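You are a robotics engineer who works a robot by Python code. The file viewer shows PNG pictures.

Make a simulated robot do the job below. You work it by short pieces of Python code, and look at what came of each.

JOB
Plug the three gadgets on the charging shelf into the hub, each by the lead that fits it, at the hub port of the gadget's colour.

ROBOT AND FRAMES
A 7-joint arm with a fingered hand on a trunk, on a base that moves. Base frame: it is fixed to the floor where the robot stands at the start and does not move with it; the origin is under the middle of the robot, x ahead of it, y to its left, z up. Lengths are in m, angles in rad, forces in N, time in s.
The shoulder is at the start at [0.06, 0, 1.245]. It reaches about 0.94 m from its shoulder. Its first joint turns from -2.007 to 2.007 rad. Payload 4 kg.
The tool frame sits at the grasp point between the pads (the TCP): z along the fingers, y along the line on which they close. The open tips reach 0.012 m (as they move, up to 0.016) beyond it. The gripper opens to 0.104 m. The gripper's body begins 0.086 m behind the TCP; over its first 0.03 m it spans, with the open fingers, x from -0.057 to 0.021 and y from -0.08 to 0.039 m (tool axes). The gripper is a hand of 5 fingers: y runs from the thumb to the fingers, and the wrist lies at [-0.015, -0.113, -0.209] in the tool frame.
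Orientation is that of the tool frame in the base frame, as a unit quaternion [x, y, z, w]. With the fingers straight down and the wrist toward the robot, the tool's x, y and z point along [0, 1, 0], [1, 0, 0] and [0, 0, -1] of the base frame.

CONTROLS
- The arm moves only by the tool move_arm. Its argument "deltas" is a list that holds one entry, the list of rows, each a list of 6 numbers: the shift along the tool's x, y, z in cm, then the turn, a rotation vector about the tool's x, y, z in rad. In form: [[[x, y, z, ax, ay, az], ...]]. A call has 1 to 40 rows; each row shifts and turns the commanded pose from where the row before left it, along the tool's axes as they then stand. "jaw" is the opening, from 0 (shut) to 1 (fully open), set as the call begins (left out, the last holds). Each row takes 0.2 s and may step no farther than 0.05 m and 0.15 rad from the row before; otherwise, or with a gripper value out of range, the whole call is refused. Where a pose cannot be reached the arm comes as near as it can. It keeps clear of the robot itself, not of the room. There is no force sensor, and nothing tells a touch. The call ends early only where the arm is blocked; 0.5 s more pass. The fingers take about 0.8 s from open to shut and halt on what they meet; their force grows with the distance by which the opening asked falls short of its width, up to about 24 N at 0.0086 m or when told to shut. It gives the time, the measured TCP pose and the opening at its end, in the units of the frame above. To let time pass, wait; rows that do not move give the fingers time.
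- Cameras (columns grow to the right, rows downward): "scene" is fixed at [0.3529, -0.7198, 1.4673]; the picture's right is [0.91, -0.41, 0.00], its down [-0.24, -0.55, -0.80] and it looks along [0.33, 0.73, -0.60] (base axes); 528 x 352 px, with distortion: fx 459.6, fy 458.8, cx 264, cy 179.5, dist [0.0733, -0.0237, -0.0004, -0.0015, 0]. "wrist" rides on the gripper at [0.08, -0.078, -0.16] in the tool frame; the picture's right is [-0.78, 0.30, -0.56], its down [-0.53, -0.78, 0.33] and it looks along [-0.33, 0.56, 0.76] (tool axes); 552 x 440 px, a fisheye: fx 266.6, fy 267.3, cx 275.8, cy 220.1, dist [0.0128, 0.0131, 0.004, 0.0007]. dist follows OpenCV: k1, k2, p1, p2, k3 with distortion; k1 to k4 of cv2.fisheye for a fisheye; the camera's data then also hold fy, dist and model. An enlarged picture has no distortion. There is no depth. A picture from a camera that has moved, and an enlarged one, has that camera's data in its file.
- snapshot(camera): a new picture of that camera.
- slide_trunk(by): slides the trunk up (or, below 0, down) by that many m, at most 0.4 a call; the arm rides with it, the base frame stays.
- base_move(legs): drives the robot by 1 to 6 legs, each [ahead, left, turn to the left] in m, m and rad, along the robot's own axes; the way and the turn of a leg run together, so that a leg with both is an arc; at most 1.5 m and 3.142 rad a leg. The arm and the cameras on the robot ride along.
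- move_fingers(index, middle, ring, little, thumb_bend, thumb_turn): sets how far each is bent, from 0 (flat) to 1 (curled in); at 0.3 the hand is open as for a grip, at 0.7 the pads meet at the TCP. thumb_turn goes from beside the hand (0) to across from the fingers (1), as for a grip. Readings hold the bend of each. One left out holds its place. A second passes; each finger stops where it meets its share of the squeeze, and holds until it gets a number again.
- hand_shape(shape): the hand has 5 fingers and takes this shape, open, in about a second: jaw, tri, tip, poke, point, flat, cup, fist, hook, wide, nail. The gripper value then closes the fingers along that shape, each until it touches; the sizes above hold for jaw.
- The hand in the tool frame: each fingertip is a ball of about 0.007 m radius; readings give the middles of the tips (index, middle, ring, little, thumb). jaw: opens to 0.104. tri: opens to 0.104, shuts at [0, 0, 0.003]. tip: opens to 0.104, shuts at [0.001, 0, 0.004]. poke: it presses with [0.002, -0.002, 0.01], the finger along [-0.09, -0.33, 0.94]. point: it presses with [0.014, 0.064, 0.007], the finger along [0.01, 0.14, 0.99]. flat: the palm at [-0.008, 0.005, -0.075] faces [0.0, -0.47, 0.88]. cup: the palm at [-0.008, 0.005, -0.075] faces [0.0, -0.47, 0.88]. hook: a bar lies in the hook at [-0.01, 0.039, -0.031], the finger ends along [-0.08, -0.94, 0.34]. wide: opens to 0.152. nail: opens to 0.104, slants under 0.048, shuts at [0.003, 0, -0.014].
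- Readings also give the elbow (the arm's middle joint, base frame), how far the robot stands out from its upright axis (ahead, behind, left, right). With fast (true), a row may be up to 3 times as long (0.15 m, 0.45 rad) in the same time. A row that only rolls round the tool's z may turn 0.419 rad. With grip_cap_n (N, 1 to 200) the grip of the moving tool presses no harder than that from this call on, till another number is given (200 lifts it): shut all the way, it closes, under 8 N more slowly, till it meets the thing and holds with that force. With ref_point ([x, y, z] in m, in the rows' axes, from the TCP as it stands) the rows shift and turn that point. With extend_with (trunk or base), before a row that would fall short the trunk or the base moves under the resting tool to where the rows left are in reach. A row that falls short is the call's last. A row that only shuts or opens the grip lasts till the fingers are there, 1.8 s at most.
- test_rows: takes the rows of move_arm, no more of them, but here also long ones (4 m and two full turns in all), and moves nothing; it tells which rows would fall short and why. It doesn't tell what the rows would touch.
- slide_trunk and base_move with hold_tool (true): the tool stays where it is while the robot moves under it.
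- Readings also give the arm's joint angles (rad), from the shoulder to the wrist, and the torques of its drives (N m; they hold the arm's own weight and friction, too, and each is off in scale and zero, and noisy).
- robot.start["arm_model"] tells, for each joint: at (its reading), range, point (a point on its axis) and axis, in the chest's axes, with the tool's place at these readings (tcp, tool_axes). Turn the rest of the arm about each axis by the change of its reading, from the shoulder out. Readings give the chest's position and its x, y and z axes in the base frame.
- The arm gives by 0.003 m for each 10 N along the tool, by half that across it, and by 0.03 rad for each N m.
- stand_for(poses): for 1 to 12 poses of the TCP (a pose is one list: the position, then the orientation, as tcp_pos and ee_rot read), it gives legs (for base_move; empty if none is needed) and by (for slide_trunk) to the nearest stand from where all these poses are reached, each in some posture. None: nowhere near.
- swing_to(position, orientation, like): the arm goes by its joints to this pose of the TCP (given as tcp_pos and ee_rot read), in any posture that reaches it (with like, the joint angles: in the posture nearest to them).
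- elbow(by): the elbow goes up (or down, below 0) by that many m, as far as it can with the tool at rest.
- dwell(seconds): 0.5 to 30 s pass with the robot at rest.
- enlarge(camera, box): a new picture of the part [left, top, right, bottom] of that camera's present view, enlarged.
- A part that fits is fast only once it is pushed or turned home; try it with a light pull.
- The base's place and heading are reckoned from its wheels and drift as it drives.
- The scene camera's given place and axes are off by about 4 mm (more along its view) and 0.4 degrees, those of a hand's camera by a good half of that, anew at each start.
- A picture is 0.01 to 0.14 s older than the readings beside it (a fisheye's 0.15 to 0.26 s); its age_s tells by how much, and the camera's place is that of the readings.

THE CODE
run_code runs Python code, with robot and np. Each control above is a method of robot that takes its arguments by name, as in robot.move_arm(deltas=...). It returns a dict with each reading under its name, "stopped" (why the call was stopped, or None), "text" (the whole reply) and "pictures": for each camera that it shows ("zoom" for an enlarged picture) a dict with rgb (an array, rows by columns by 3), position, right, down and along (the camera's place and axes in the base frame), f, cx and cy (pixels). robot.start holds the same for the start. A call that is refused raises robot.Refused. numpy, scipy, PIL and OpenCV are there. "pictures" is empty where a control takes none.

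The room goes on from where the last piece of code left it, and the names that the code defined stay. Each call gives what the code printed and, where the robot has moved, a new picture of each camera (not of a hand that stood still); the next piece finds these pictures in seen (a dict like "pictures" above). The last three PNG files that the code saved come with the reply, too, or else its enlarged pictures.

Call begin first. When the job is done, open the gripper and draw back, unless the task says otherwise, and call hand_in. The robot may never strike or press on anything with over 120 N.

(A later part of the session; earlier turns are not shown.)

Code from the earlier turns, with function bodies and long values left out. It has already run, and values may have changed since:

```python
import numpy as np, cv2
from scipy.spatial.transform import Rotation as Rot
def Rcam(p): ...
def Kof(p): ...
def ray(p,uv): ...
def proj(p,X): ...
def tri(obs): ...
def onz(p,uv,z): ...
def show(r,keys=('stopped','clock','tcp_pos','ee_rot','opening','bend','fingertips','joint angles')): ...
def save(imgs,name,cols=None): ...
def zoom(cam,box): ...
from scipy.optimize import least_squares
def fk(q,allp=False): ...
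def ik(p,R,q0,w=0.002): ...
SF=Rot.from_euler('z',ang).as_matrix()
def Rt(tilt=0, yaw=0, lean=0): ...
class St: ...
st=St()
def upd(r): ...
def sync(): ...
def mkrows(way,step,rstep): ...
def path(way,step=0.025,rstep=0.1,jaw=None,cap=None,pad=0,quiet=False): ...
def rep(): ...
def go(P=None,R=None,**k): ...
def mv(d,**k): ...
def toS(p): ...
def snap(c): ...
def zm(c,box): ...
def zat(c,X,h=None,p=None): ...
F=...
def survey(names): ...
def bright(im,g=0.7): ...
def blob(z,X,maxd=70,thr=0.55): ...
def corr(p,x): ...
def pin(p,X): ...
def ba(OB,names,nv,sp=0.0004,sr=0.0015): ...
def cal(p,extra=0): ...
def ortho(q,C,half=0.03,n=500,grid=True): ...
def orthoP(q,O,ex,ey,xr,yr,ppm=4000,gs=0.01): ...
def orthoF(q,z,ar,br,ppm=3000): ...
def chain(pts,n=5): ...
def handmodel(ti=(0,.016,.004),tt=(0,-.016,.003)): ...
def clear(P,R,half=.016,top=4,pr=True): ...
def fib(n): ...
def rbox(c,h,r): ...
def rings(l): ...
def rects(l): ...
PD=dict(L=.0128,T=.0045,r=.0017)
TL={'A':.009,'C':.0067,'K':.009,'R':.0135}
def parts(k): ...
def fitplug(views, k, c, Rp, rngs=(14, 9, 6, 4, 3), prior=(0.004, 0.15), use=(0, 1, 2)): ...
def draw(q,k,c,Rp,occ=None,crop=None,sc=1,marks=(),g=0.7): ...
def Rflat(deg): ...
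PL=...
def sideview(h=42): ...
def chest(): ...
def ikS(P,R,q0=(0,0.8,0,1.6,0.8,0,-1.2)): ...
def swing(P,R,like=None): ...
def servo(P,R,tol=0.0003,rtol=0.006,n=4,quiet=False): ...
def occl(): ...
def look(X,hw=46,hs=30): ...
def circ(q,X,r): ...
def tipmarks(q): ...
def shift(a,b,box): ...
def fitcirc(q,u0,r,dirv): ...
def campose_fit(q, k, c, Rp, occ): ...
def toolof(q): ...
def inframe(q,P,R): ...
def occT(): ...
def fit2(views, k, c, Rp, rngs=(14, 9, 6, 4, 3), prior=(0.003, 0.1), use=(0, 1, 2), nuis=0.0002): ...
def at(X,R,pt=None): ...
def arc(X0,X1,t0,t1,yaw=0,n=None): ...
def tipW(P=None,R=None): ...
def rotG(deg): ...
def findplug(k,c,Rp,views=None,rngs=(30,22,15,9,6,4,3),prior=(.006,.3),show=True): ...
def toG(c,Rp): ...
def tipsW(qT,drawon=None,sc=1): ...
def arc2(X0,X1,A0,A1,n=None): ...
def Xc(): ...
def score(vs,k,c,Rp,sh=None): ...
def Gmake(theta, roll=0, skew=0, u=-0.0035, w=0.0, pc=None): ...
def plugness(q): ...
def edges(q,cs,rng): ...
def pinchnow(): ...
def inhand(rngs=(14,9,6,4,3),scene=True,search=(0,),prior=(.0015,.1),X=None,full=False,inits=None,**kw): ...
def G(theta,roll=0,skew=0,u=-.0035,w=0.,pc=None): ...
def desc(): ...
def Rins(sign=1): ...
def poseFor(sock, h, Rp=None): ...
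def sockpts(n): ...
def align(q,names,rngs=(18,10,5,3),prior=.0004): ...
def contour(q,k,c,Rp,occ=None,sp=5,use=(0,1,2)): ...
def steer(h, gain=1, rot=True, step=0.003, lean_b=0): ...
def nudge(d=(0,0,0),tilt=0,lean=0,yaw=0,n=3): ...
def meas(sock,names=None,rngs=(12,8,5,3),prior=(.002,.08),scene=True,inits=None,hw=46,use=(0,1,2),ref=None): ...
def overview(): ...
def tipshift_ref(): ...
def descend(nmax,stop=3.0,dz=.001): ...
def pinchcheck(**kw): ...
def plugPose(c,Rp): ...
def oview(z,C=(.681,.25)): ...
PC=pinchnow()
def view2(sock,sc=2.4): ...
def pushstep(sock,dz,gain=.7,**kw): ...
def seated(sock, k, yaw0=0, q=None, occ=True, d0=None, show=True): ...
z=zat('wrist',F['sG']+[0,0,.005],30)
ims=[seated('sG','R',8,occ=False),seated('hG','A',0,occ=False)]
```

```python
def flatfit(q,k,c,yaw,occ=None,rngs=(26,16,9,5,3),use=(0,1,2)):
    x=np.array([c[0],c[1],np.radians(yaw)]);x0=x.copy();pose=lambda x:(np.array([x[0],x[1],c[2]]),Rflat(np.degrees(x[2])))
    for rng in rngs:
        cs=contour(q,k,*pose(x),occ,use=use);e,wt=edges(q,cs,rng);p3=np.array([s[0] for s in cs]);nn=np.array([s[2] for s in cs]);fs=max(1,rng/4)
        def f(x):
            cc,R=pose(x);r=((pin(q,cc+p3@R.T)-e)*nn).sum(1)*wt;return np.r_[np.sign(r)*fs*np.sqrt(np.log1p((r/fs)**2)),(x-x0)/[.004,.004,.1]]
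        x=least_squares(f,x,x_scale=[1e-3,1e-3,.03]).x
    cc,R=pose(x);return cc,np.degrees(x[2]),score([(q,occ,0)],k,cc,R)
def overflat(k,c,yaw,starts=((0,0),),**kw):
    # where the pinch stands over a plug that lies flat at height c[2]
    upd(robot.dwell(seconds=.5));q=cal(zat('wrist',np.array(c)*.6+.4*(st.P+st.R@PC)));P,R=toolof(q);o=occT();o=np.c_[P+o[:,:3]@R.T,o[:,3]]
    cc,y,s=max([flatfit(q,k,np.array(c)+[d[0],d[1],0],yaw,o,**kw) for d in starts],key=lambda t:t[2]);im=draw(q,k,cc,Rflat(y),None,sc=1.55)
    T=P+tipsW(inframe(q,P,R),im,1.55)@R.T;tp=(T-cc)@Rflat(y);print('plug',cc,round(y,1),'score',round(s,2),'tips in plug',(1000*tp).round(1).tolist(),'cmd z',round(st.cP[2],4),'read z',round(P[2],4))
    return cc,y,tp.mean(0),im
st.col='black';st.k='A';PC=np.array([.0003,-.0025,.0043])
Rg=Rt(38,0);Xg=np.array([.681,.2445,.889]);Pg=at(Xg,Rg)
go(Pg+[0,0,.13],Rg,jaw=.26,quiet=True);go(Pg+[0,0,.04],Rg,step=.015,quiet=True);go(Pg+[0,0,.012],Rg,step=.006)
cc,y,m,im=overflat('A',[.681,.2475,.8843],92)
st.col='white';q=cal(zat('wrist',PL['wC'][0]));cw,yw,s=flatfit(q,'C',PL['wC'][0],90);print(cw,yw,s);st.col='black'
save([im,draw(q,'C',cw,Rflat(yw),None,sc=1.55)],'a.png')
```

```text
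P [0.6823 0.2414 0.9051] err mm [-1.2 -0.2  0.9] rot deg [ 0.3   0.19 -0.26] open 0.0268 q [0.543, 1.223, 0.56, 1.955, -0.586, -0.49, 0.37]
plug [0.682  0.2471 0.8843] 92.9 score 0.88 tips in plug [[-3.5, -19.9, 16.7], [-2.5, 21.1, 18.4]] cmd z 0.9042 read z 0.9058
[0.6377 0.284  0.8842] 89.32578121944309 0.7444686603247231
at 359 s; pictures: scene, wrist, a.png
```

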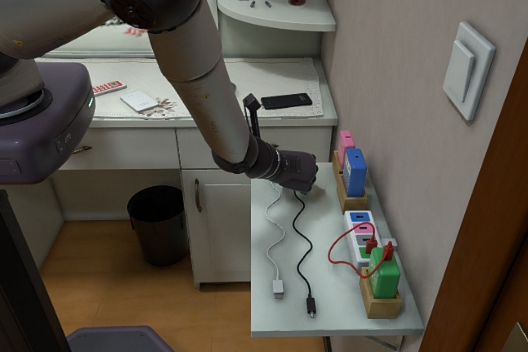

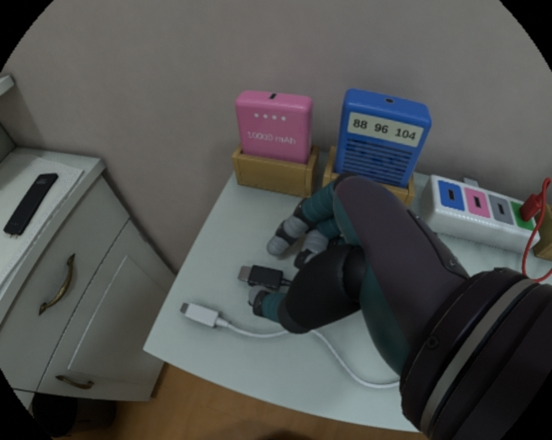

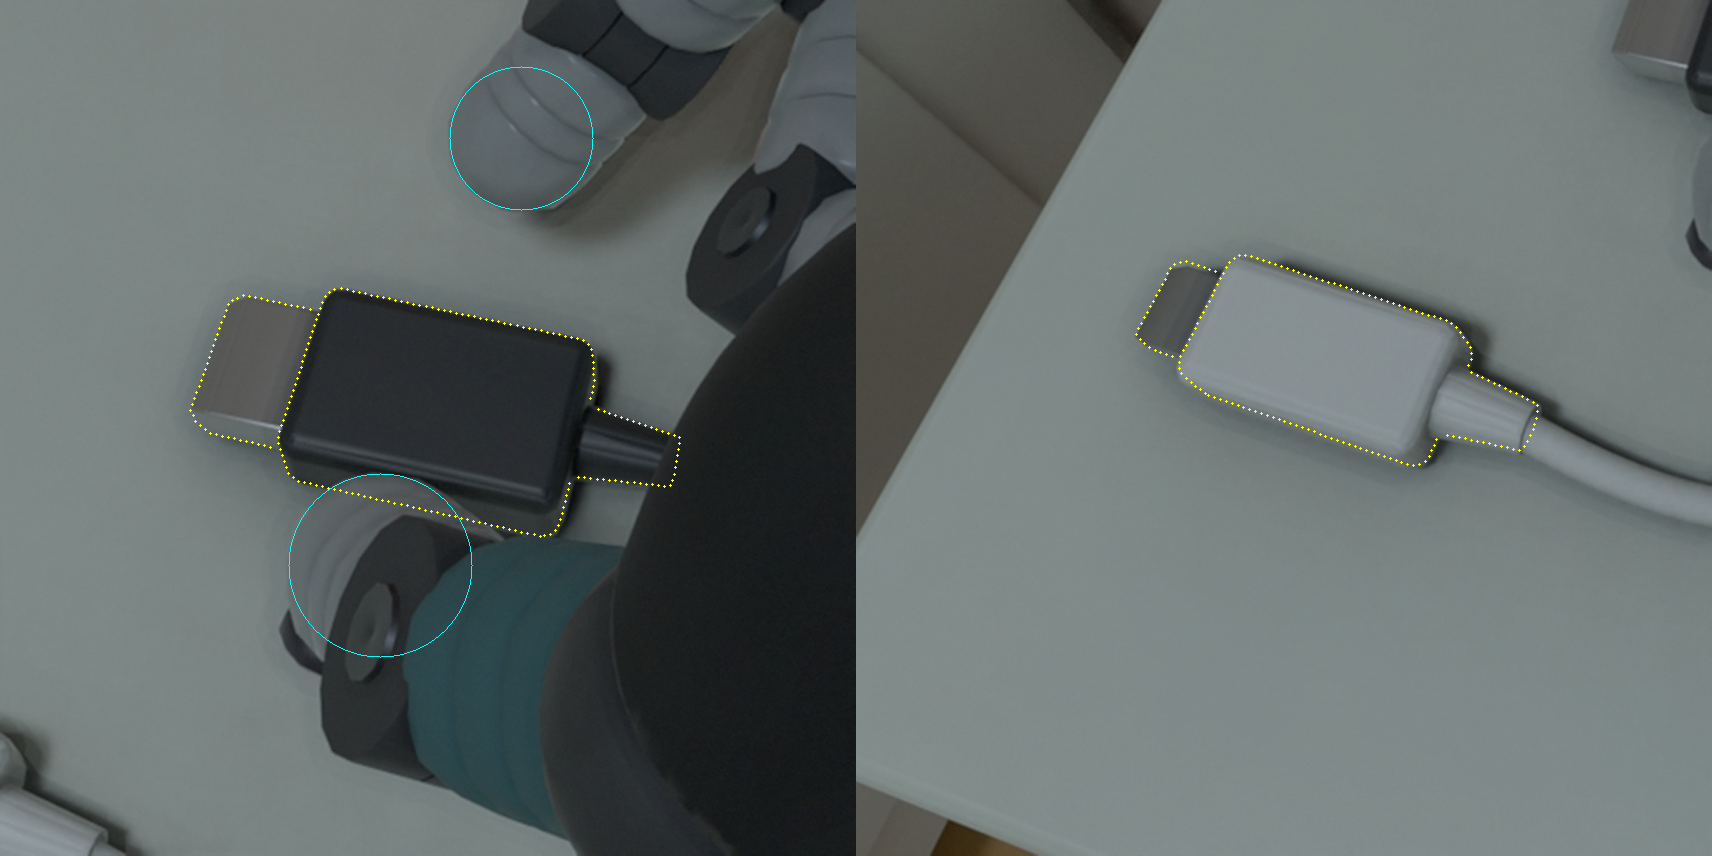

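```python
Rg=Rt(38,2.5);X=Xc()+Rflat(y)@(np.array([-.003,0,.006])-m);go(at(X,Rg),Rg,step=.003,quiet=True);print(st.r['joint torques'])
descend(5,stop=2.5);print(st.r['joint torques'])
cc,y,m,im=overflat('A',cc,y)
go(jaw=0,cap=5,pad=4,quiet=True);cc,y,m,im2=overflat('A',cc,y);print(st.r['opening'])
mv([0,0,.008],step=.002,quiet=True);cc2,y,m,im3=overflat('A',cc+[0,0,.007],y);print(st.r['opening'])
save([im,im2,im3],'a.png',2)
```

```text
[0.67, -17.66, 3.43, -0.42, -0.39, -0.67, 0.04]
0 index [-0. -0.] thumb [-1.4 -1.5] 0.8915
1 index [ 0. -1.] thumb [-5.7 -9. ] 0.8924
[0.4, -16.34, 2.03, 0.58, -0.15, -0.11, -0.15]
plug [0.681  0.2463 0.8843] 92.9 score 0.83 tips in plug [[-3.6, -21.0, 3.5], [-3.6, 18.5, 4.6]] cmd z 0.8906 read z 0.8917
plug [0.6807 0.2479 0.8843] 92.5 score 0.76 tips in plug [[-3.0, -13.7, 3.3], [-3.3, 13.4, 5.7]] cmd z 0.8906 read z 0.8912
0.0091
plug [0.6788 0.2465 0.8913] 93.8 score 0.68 tips in plug [[-2.5, -14.5, 1.9], [-2.5, 12.7, 3.2]] cmd z 0.8986 read z 0.8977
0.0082
at 367 s; pictures: scene, wrist, a.png
```

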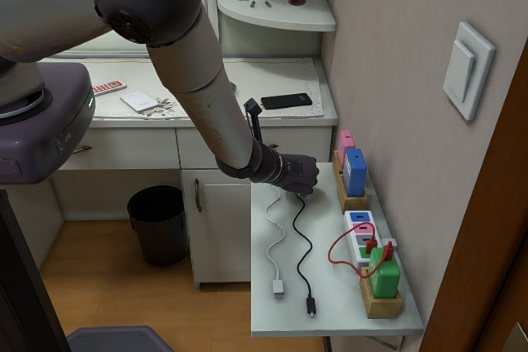

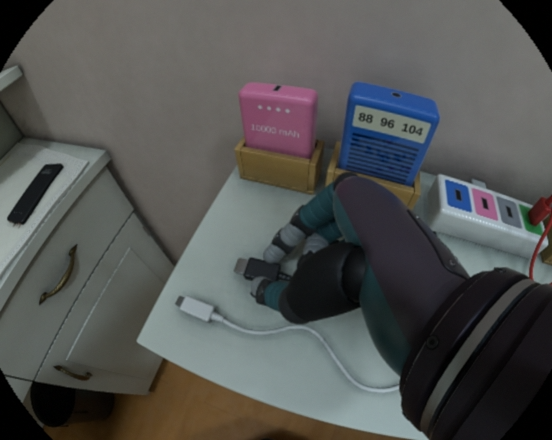

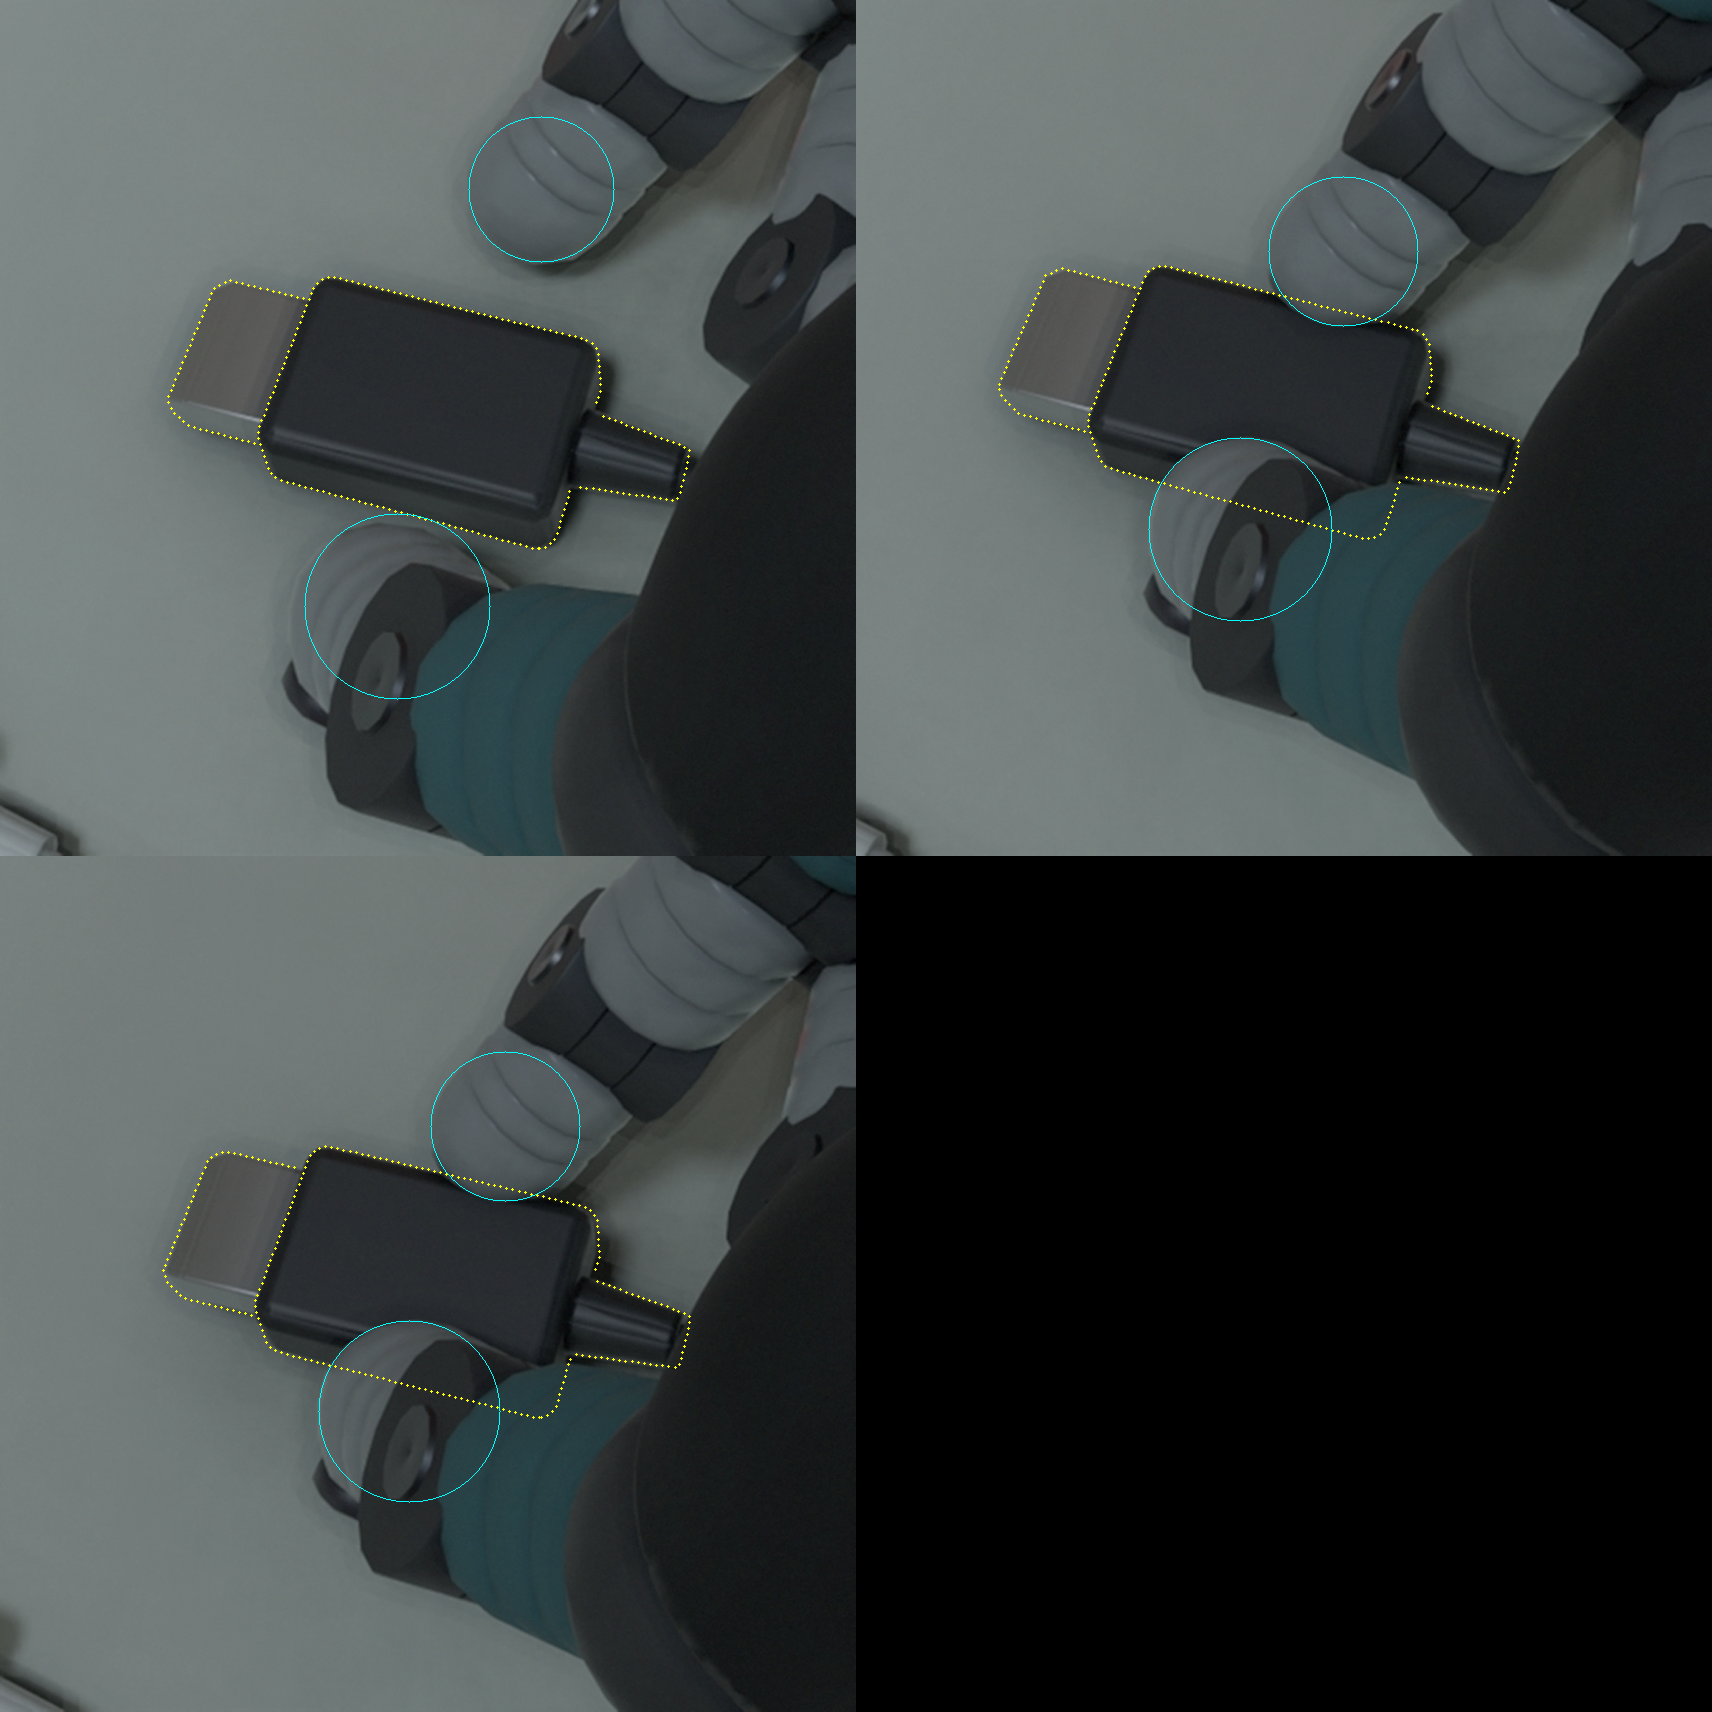

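```python
z0=0.8906
mv([0,0,.008],step=.003,quiet=True);Rg=Rt(38,0);X=Xc()+[.6375-.680,.2835-.2472,0];go(at(X,Rg),Rg,step=.005)
ims=[oview(.8843,(.637,.287)),oview(.8843+.0145,(.637,.287))]
save(ims,'a.png')
```

```text
P [0.641  0.278  0.9061] err mm [-0.6  0.1 -0.5] rot deg [ 0.06  0.09 -0.36] open 0.0082 q [0.426, 1.204, 0.518, 2.079, -0.428, -0.654, 0.293]
[0.6409 0.2784 0.9065] 0.0082
[0.641  0.2783 0.9065] 0.0082
at 372 s; pictures: scene, wrist, a.png
```

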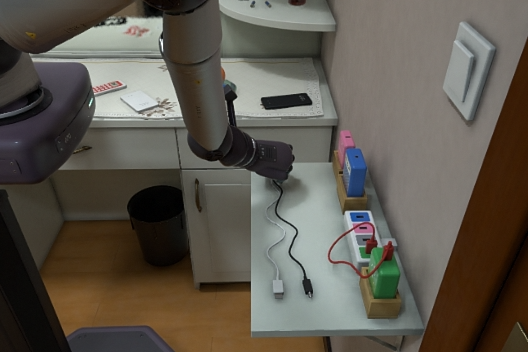

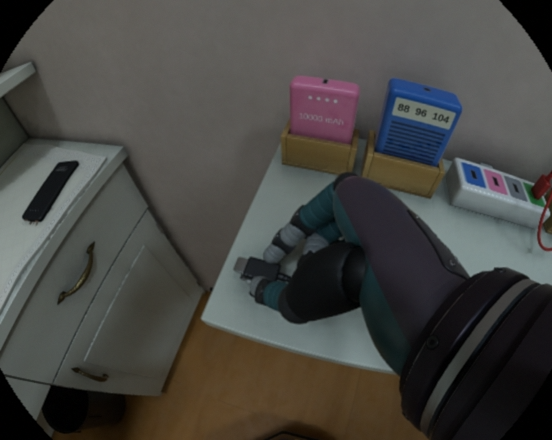

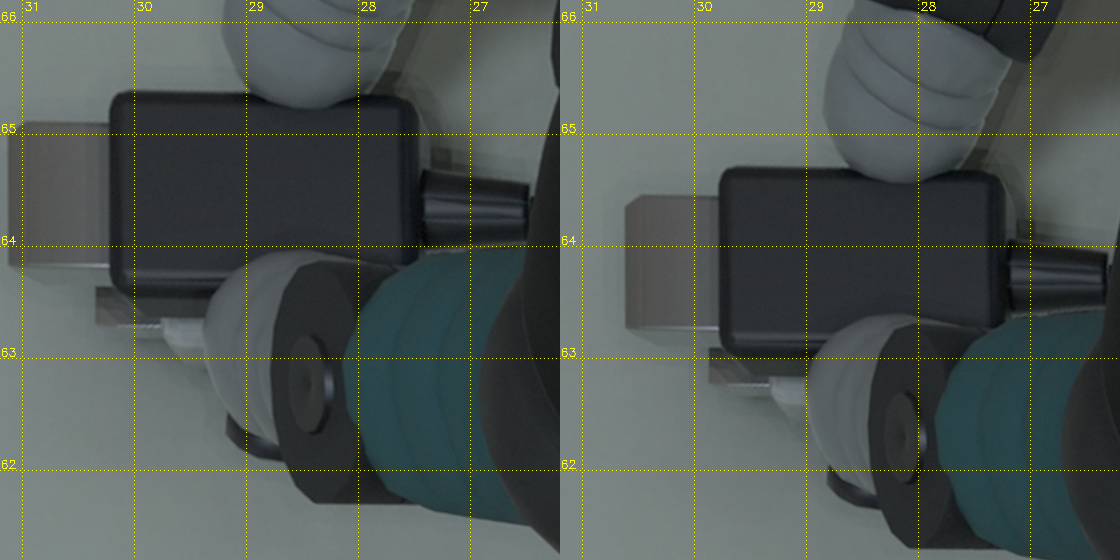

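```python
mv([-.0005,0,-.0068],step=.0015,quiet=True);ims=[oview(.8933,(.637,.283))]
go(jaw=.195,pad=3,quiet=True);ims.append(oview(.8933,(.637,.283)))
Rg=Rt(43,0);go(at(Xc()+[0,-.0015,-.0048],Rg),Rg,step=.0015,rstep=.025,quiet=True)
cc,y,m,im=overflat('A',[.637,.284,.8933],90);ims.append(im[150:710,150:710])
save(ims,'a.png',3)
```

```text
[0.6394 0.2768 0.9011] 0.0074
[0.64   0.2771 0.8981] 0.0183
plug [0.6394 0.2831 0.8933] 92.0 score 0.81 tips in plug [[-6.1, -17.4, -1.4], [-5.1, 18.7, 0.0]] cmd z 0.8948 read z 0.8957
at 378 s; pictures: scene, wrist, a.png
```

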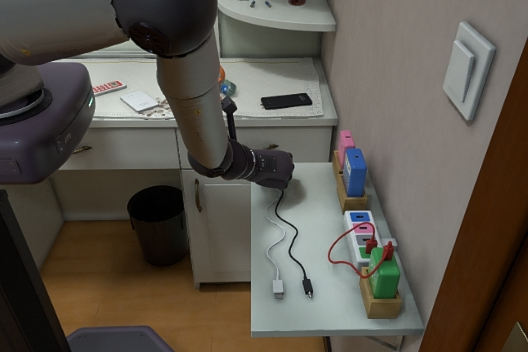

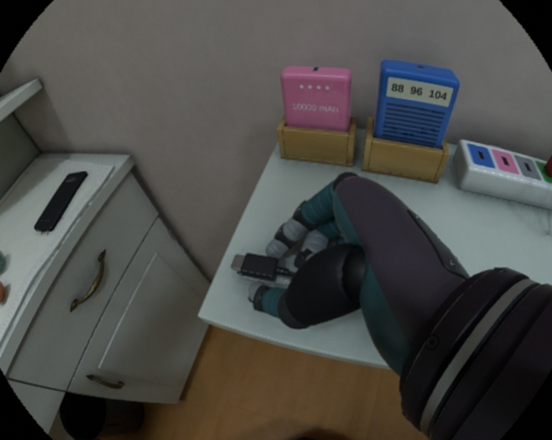

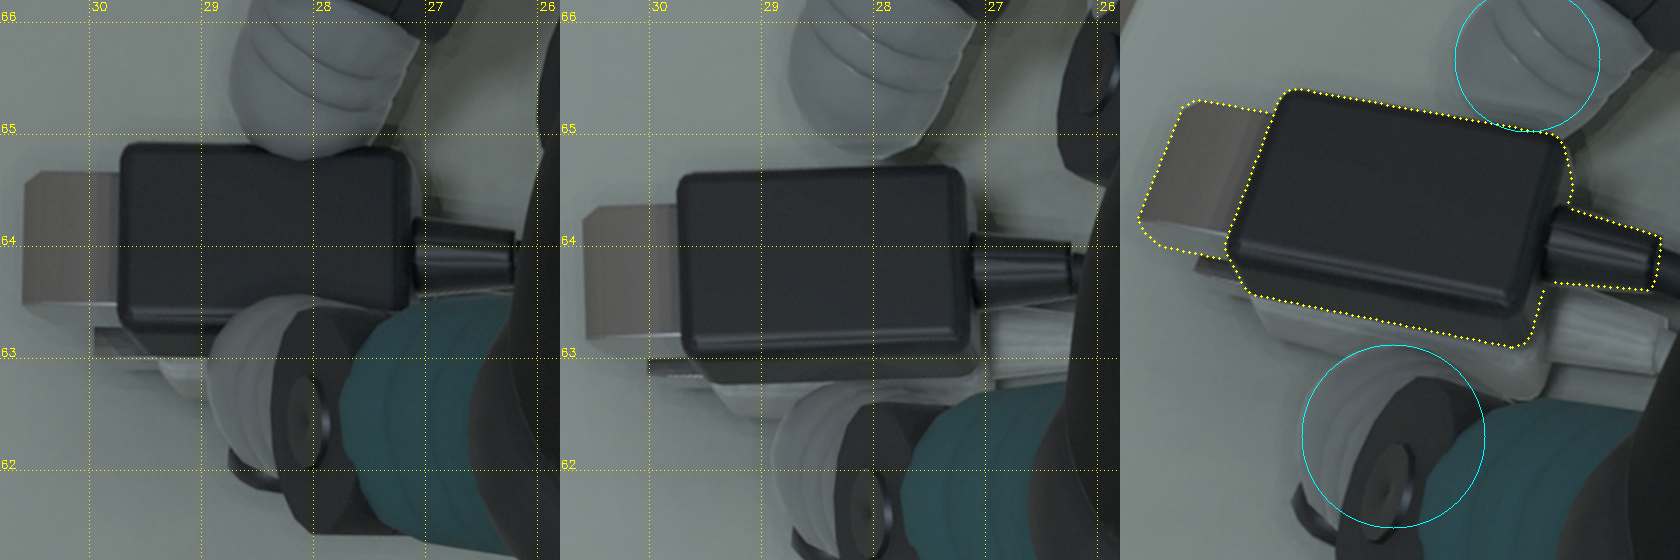

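```python
go(jaw=0,cap=9,pad=4,quiet=True);cc,y,m,im=overflat('A',cc,y);print(st.r['opening'])
mv([0,0,.015],step=.003,quiet=True);PC=pinchnow()
path(arc2(Xc(),[.69,.265,.935],(43,0),(0,0))+arc2([.69,.265,.935],[.70,.235,.935],(0,0),(-50,0)),step=.012,pad=1)
ims=inhand(inits=[G(t,0,u=-.005) for t in(30,38,46)],rngs=(20,14,9,6,4,3),full=True,prior=(.003,.15))
save(ims,'a.png',2)
```

```text
plug [0.6383 0.2834 0.8933] 94.8 score 0.79 tips in plug [[-5.4, -12.3, -1.7], [-4.9, 14.1, -0.1]] cmd z 0.8948 read z 0.8953
0.0074
P [0.7012 0.2382 0.9362] err mm [-1.8  0.2 -2.5] rot deg [ 0.18  0.09 -0.36] open 0.0075 q [-1.466, 1.738, -1.264, 1.606, 0.721, 0.599, 0.188]
in hand: theta 39.7 skew -7.4 roll -1.7 centre [ 5.3 -3.7  6.2] tips in plug [[-5.8, 14.3, 1.0], [-4.5, -12.2, 1.8]]
  score 0.89 shift [array([-0.1, -0.1, -0.4])] t 387.9
at 388 s; pictures: scene, wrist, a.png
```

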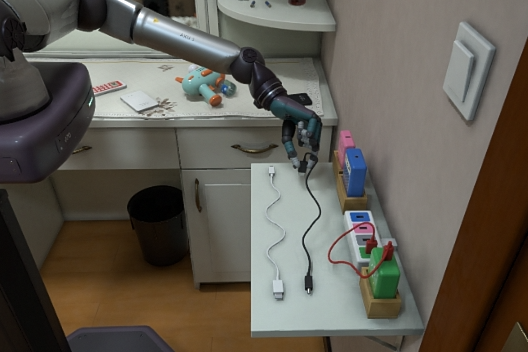

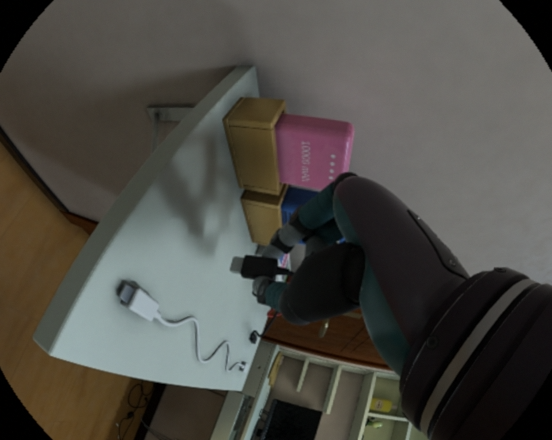

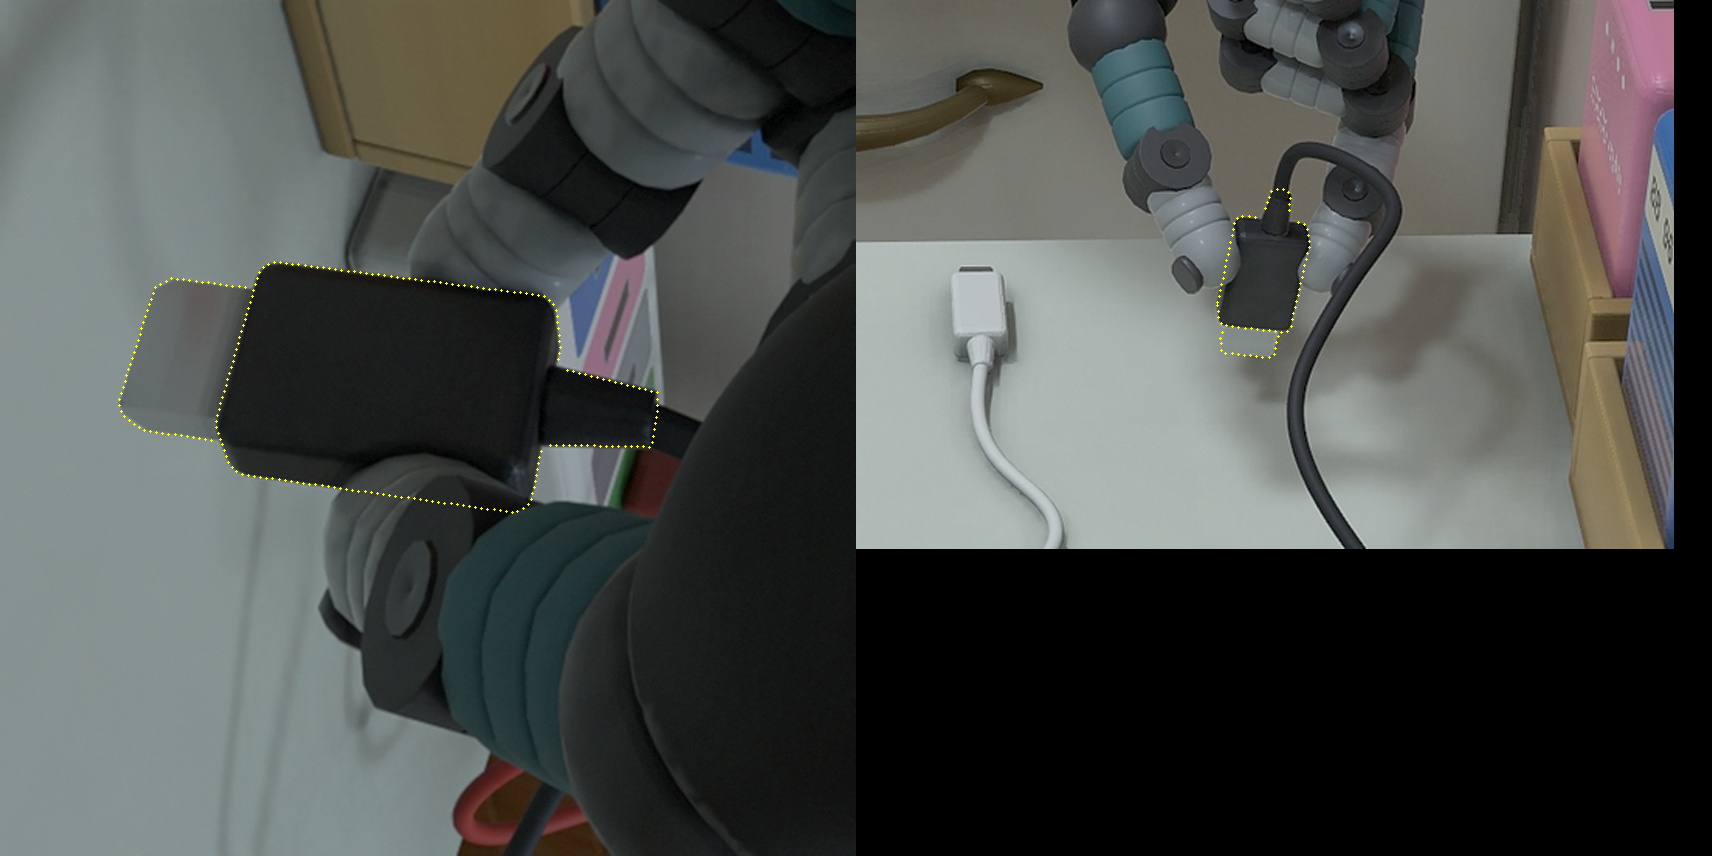

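```python
PC=pinchnow();print(PC)
A=.70;B=.235
path(arc2(Xc(),[A,B,.915],(-50,0),(-68,0))+arc2([A,B,.915],[A,B,.9065],(-68,0),(-68,0),n=3),quiet=True)
path(arc2(Xc(),[A,B+.007,.9028],(-68,0),(-66,0),n=7),pad=1)
ims=inhand(search=(5,12,20),rngs=(16,10,6,4,3),full=True,prior=(.002,.15))
save(ims,'a.png',2)
```

```text
[ 0.0006 -0.002   0.0042]
STOPPED stopped in row 7: the arm was blocked (arm near the robot's body); the commanded pose is now the measured one
Traceback (most recent call last):
  File "code81", line 4, in <module>
    path(arc2(Xc(),[A,B,.915],(-50,0),(-68,0))+arc2([A,B,.915],[A,B,.9065],(-68,0),(-68,0),n=3),quiet=True)
    ~~~~^^^^^^^^^^^^^^^^^^^^^^^^^^^^^^^^^^^^^^^^^^^^^^^^^^^^^^^^^^^^^^^^^^^^^^^^^^^^^^^^^^^^^^^^^^^^^^^^^^^
  File "code7", line 28, in path
    print('STOPPED',r['stopped']);sync();raise RuntimeError('stopped')
                                         ^^^^^^^^^^^^^^^^^^^^^^^^^^^^^
RuntimeError: stopped
at 390 s; pictures: scene, wrist
```

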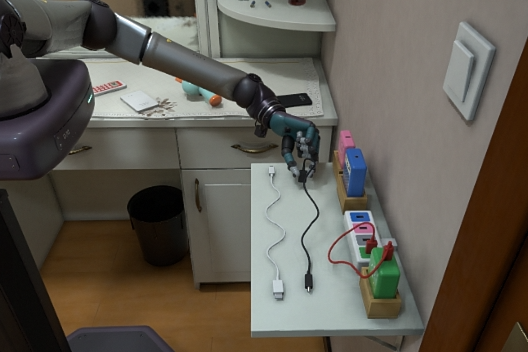

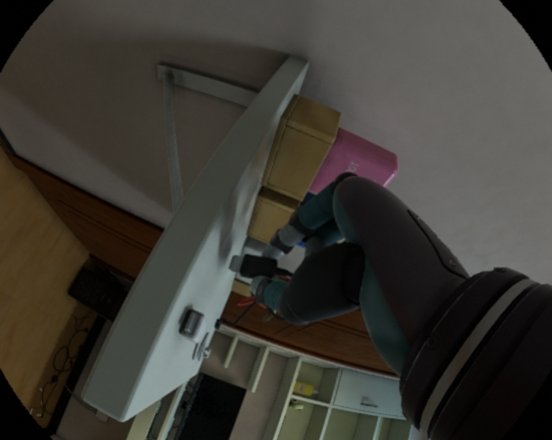

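```python
print(st.r['text'])
mv([0,0,.025],step=.008)
for i in range(2):
    r=upd(robot.elbow(by=0.12));print(r['stopped'],SF.T@np.array(r['elbow']),r['joint angles'],st.P)
```

```text
clock: 390.2
tcp_pos: [0.7397, -0.0542, 0.9133]
ee_rot: [0.692, 0.458, -0.466, 0.307]
opening: 0.0076
shape: tip
bend: [0.64, 1.0, 1.0, 1.0, 0.66, 1.0]
fingertips: [[0.0021, 0.0127, 0.0055], [-0.0075, -0.0024, -0.0581], [-0.0251, -0.0055, -0.0648], [-0.0372, -0.0064, -0.0709], [-0.0001, -0.0139, 0.0031]]
joint angles: [-1.433, 1.859, -1.187, 1.375, 0.257, 0.792, 0.532]
joint torques: [0.32, -19.04, -5.91, 2.72, -1.04, 0.28, 0.02]
elbow: [0.4202, 0.3006, 1.1499]
joints allow a turn about the tool's z of: [0.0, -2.618]
trunk travel left (down, up): [-0.83, 0.16]
robot x, y, heading: [0.1901, 0.0361, -0.398]
stands out: [0.582, 0.276, 0.4, 0.276]
chest position: [0.1946, 0.0397, 1.2495]
chest axes: [[0.9205, -0.3908, -0.001], [0.3908, 0.9205, -0.0022], [0.0018, 0.0016, 1.0]]
stopped in row 7: the arm was blocked (arm near the robot's body); the commanded pose is now the measured one
P [0.7016 0.2378 0.9383] err mm [-0.9 -0.   0. ] rot deg [ 0.05  0.08 -0.05] open 0.0076 q [-1.445, 1.806, -1.197, 1.424, 0.243, 0.777, 0.496]
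None [0.3144 0.4452 1.248 ] [-1.316, 1.627, -0.916, 1.398, -0.288, 0.789, 0.866] [0.7018 0.2374 0.9396]
None [0.3144 0.4452 1.248 ] [-1.316, 1.627, -0.916, 1.398, -0.286, 0.787, 0.864] [0.702  0.2373 0.9399]
at 394 s; pictures: scene, wrist
```

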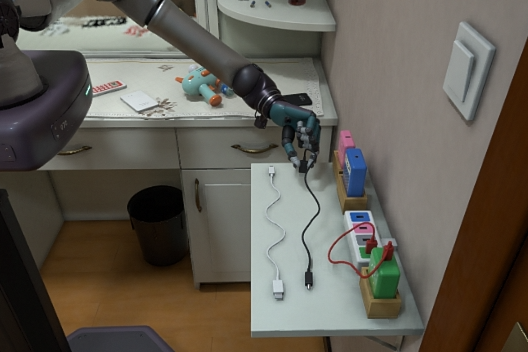

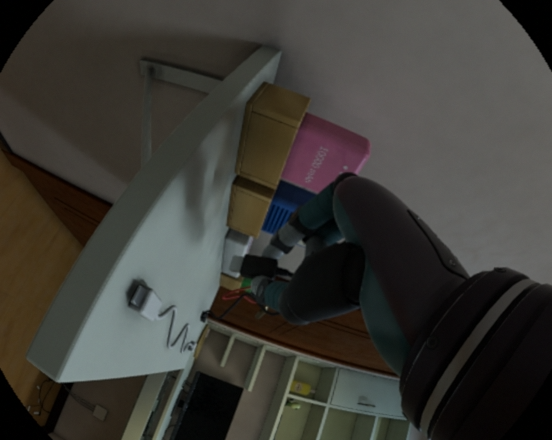

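```python
print(chest())
r=upd(robot.slide_trunk(by=-0.10,hold_tool=True));print(r['stopped'],chest(),SF.T@np.array(r['elbow']),r['joint angles'],st.P)
r=upd(robot.elbow(by=0.08));print(r['stopped'],chest(),SF.T@np.array(r['elbow']),r['joint angles'],st.P)
sync();go(at([A,B,.925],Rt(-68)),Rt(-68),step=.005)
ims=inhand(full=True);print(tipW(),tipW(st.cP,st.cR));save(ims,'a.png')
```

```text
[0.1638 0.112  1.2662]
None [0.1647 0.1117 1.1636] [0.2936 0.4444 1.2224] [-1.367, 1.405, -0.993, 1.55, -0.342, 0.777, 0.738] [0.702  0.2391 0.9406]
None [0.1645 0.1109 1.1655] [0.3625 0.3995 1.2999] [-1.121, 1.171, -0.574, 1.548, -0.916, 0.977, 1.094] [0.7011 0.2376 0.9402]
P [0.7027 0.2386 0.9258] err mm [ 0.7 -0.  -1.3] rot deg [ 0.23  0.1  -0.37] open 0.0076 q [-1.115, 1.206, -0.569, 1.527, -0.908, 0.974, 1.108]
in hand: theta 37.5 skew -6.4 roll -3.9 centre [ 5.4 -3.4  7.1] tips in plug [[-4.6, 13.7, 0.1], [-4.8, -13.0, 1.4]]
  score 0.79 shift [array([-0.3,  0.8, -0.3])] t 399.2
[0.6968 0.2283 0.8971] [0.6962 0.2283 0.8986]
at 399 s; pictures: scene, wrist, a.png
```

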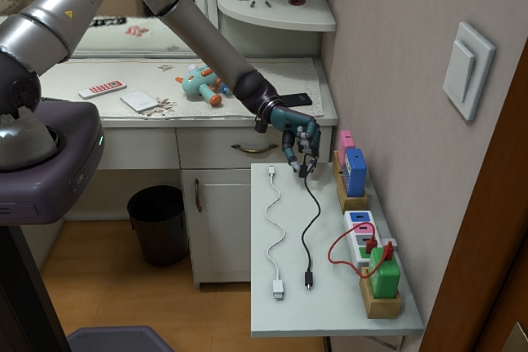

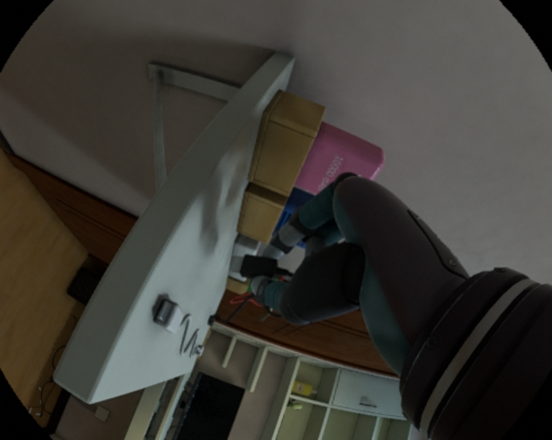

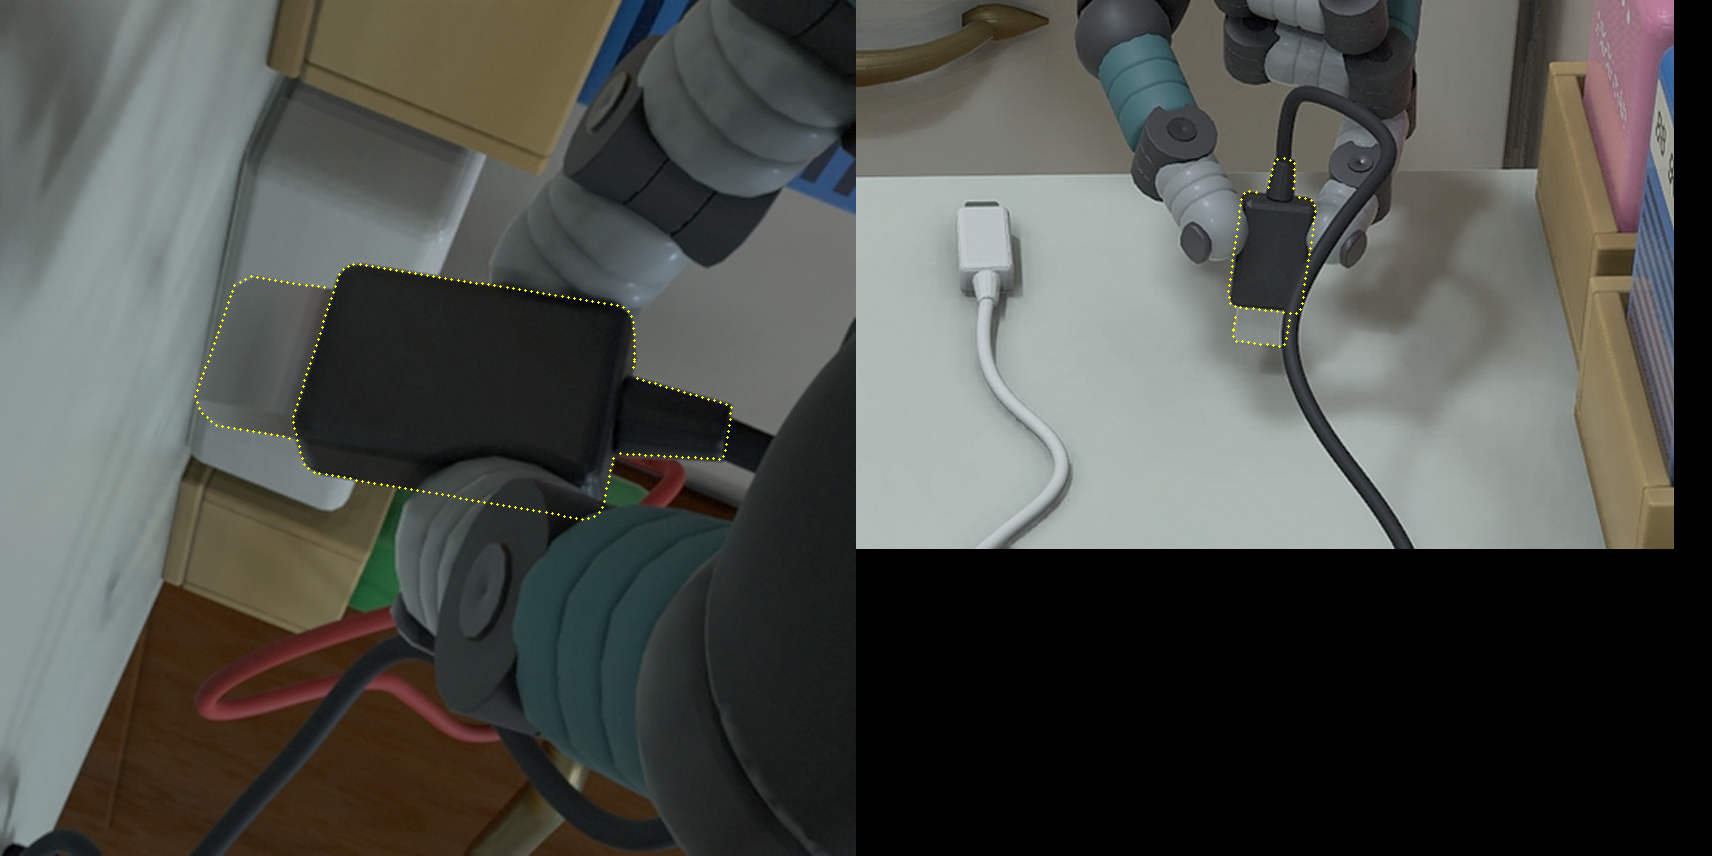

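```python
path(arc2(Xc(),[A,B,.9080],(-68,0),(-68,0),n=5)+arc2([A,B,.908],[A,B+.008,.9035],(-68,0),(-67,0),n=8),pad=1)
ims=inhand(search=(8,16,24),rngs=(16,10,6,4,3),full=True,prior=(.002,.15));print(tipW(),st.r['joint torques'])
save(ims,'a.png',2)
```

```text
P [0.7021 0.2465 0.9051] err mm [ 0.1 -0.1 -0.6] rot deg [-0.18  0.02  0.08] open 0.0076 q [-1.112, 1.253, -0.555, 1.491, -0.897, 0.97, 1.129]
in hand: theta 56.3 skew -4.8 roll -1.8 centre [ 3.8 -4.3  7.8] tips in plug [[-5.4, 14.4, 0.3], [-4.5, -11.9, 1.1]]
  score 0.74 shift [array([-0.1,  0.2, -0.2])] t 402.7
[0.6958 0.229  0.8803] [0.21, -20.01, -3.24, -2.22, -0.35, 0.45, 0.19]
at 403 s; pictures: scene, wrist, a.png
```

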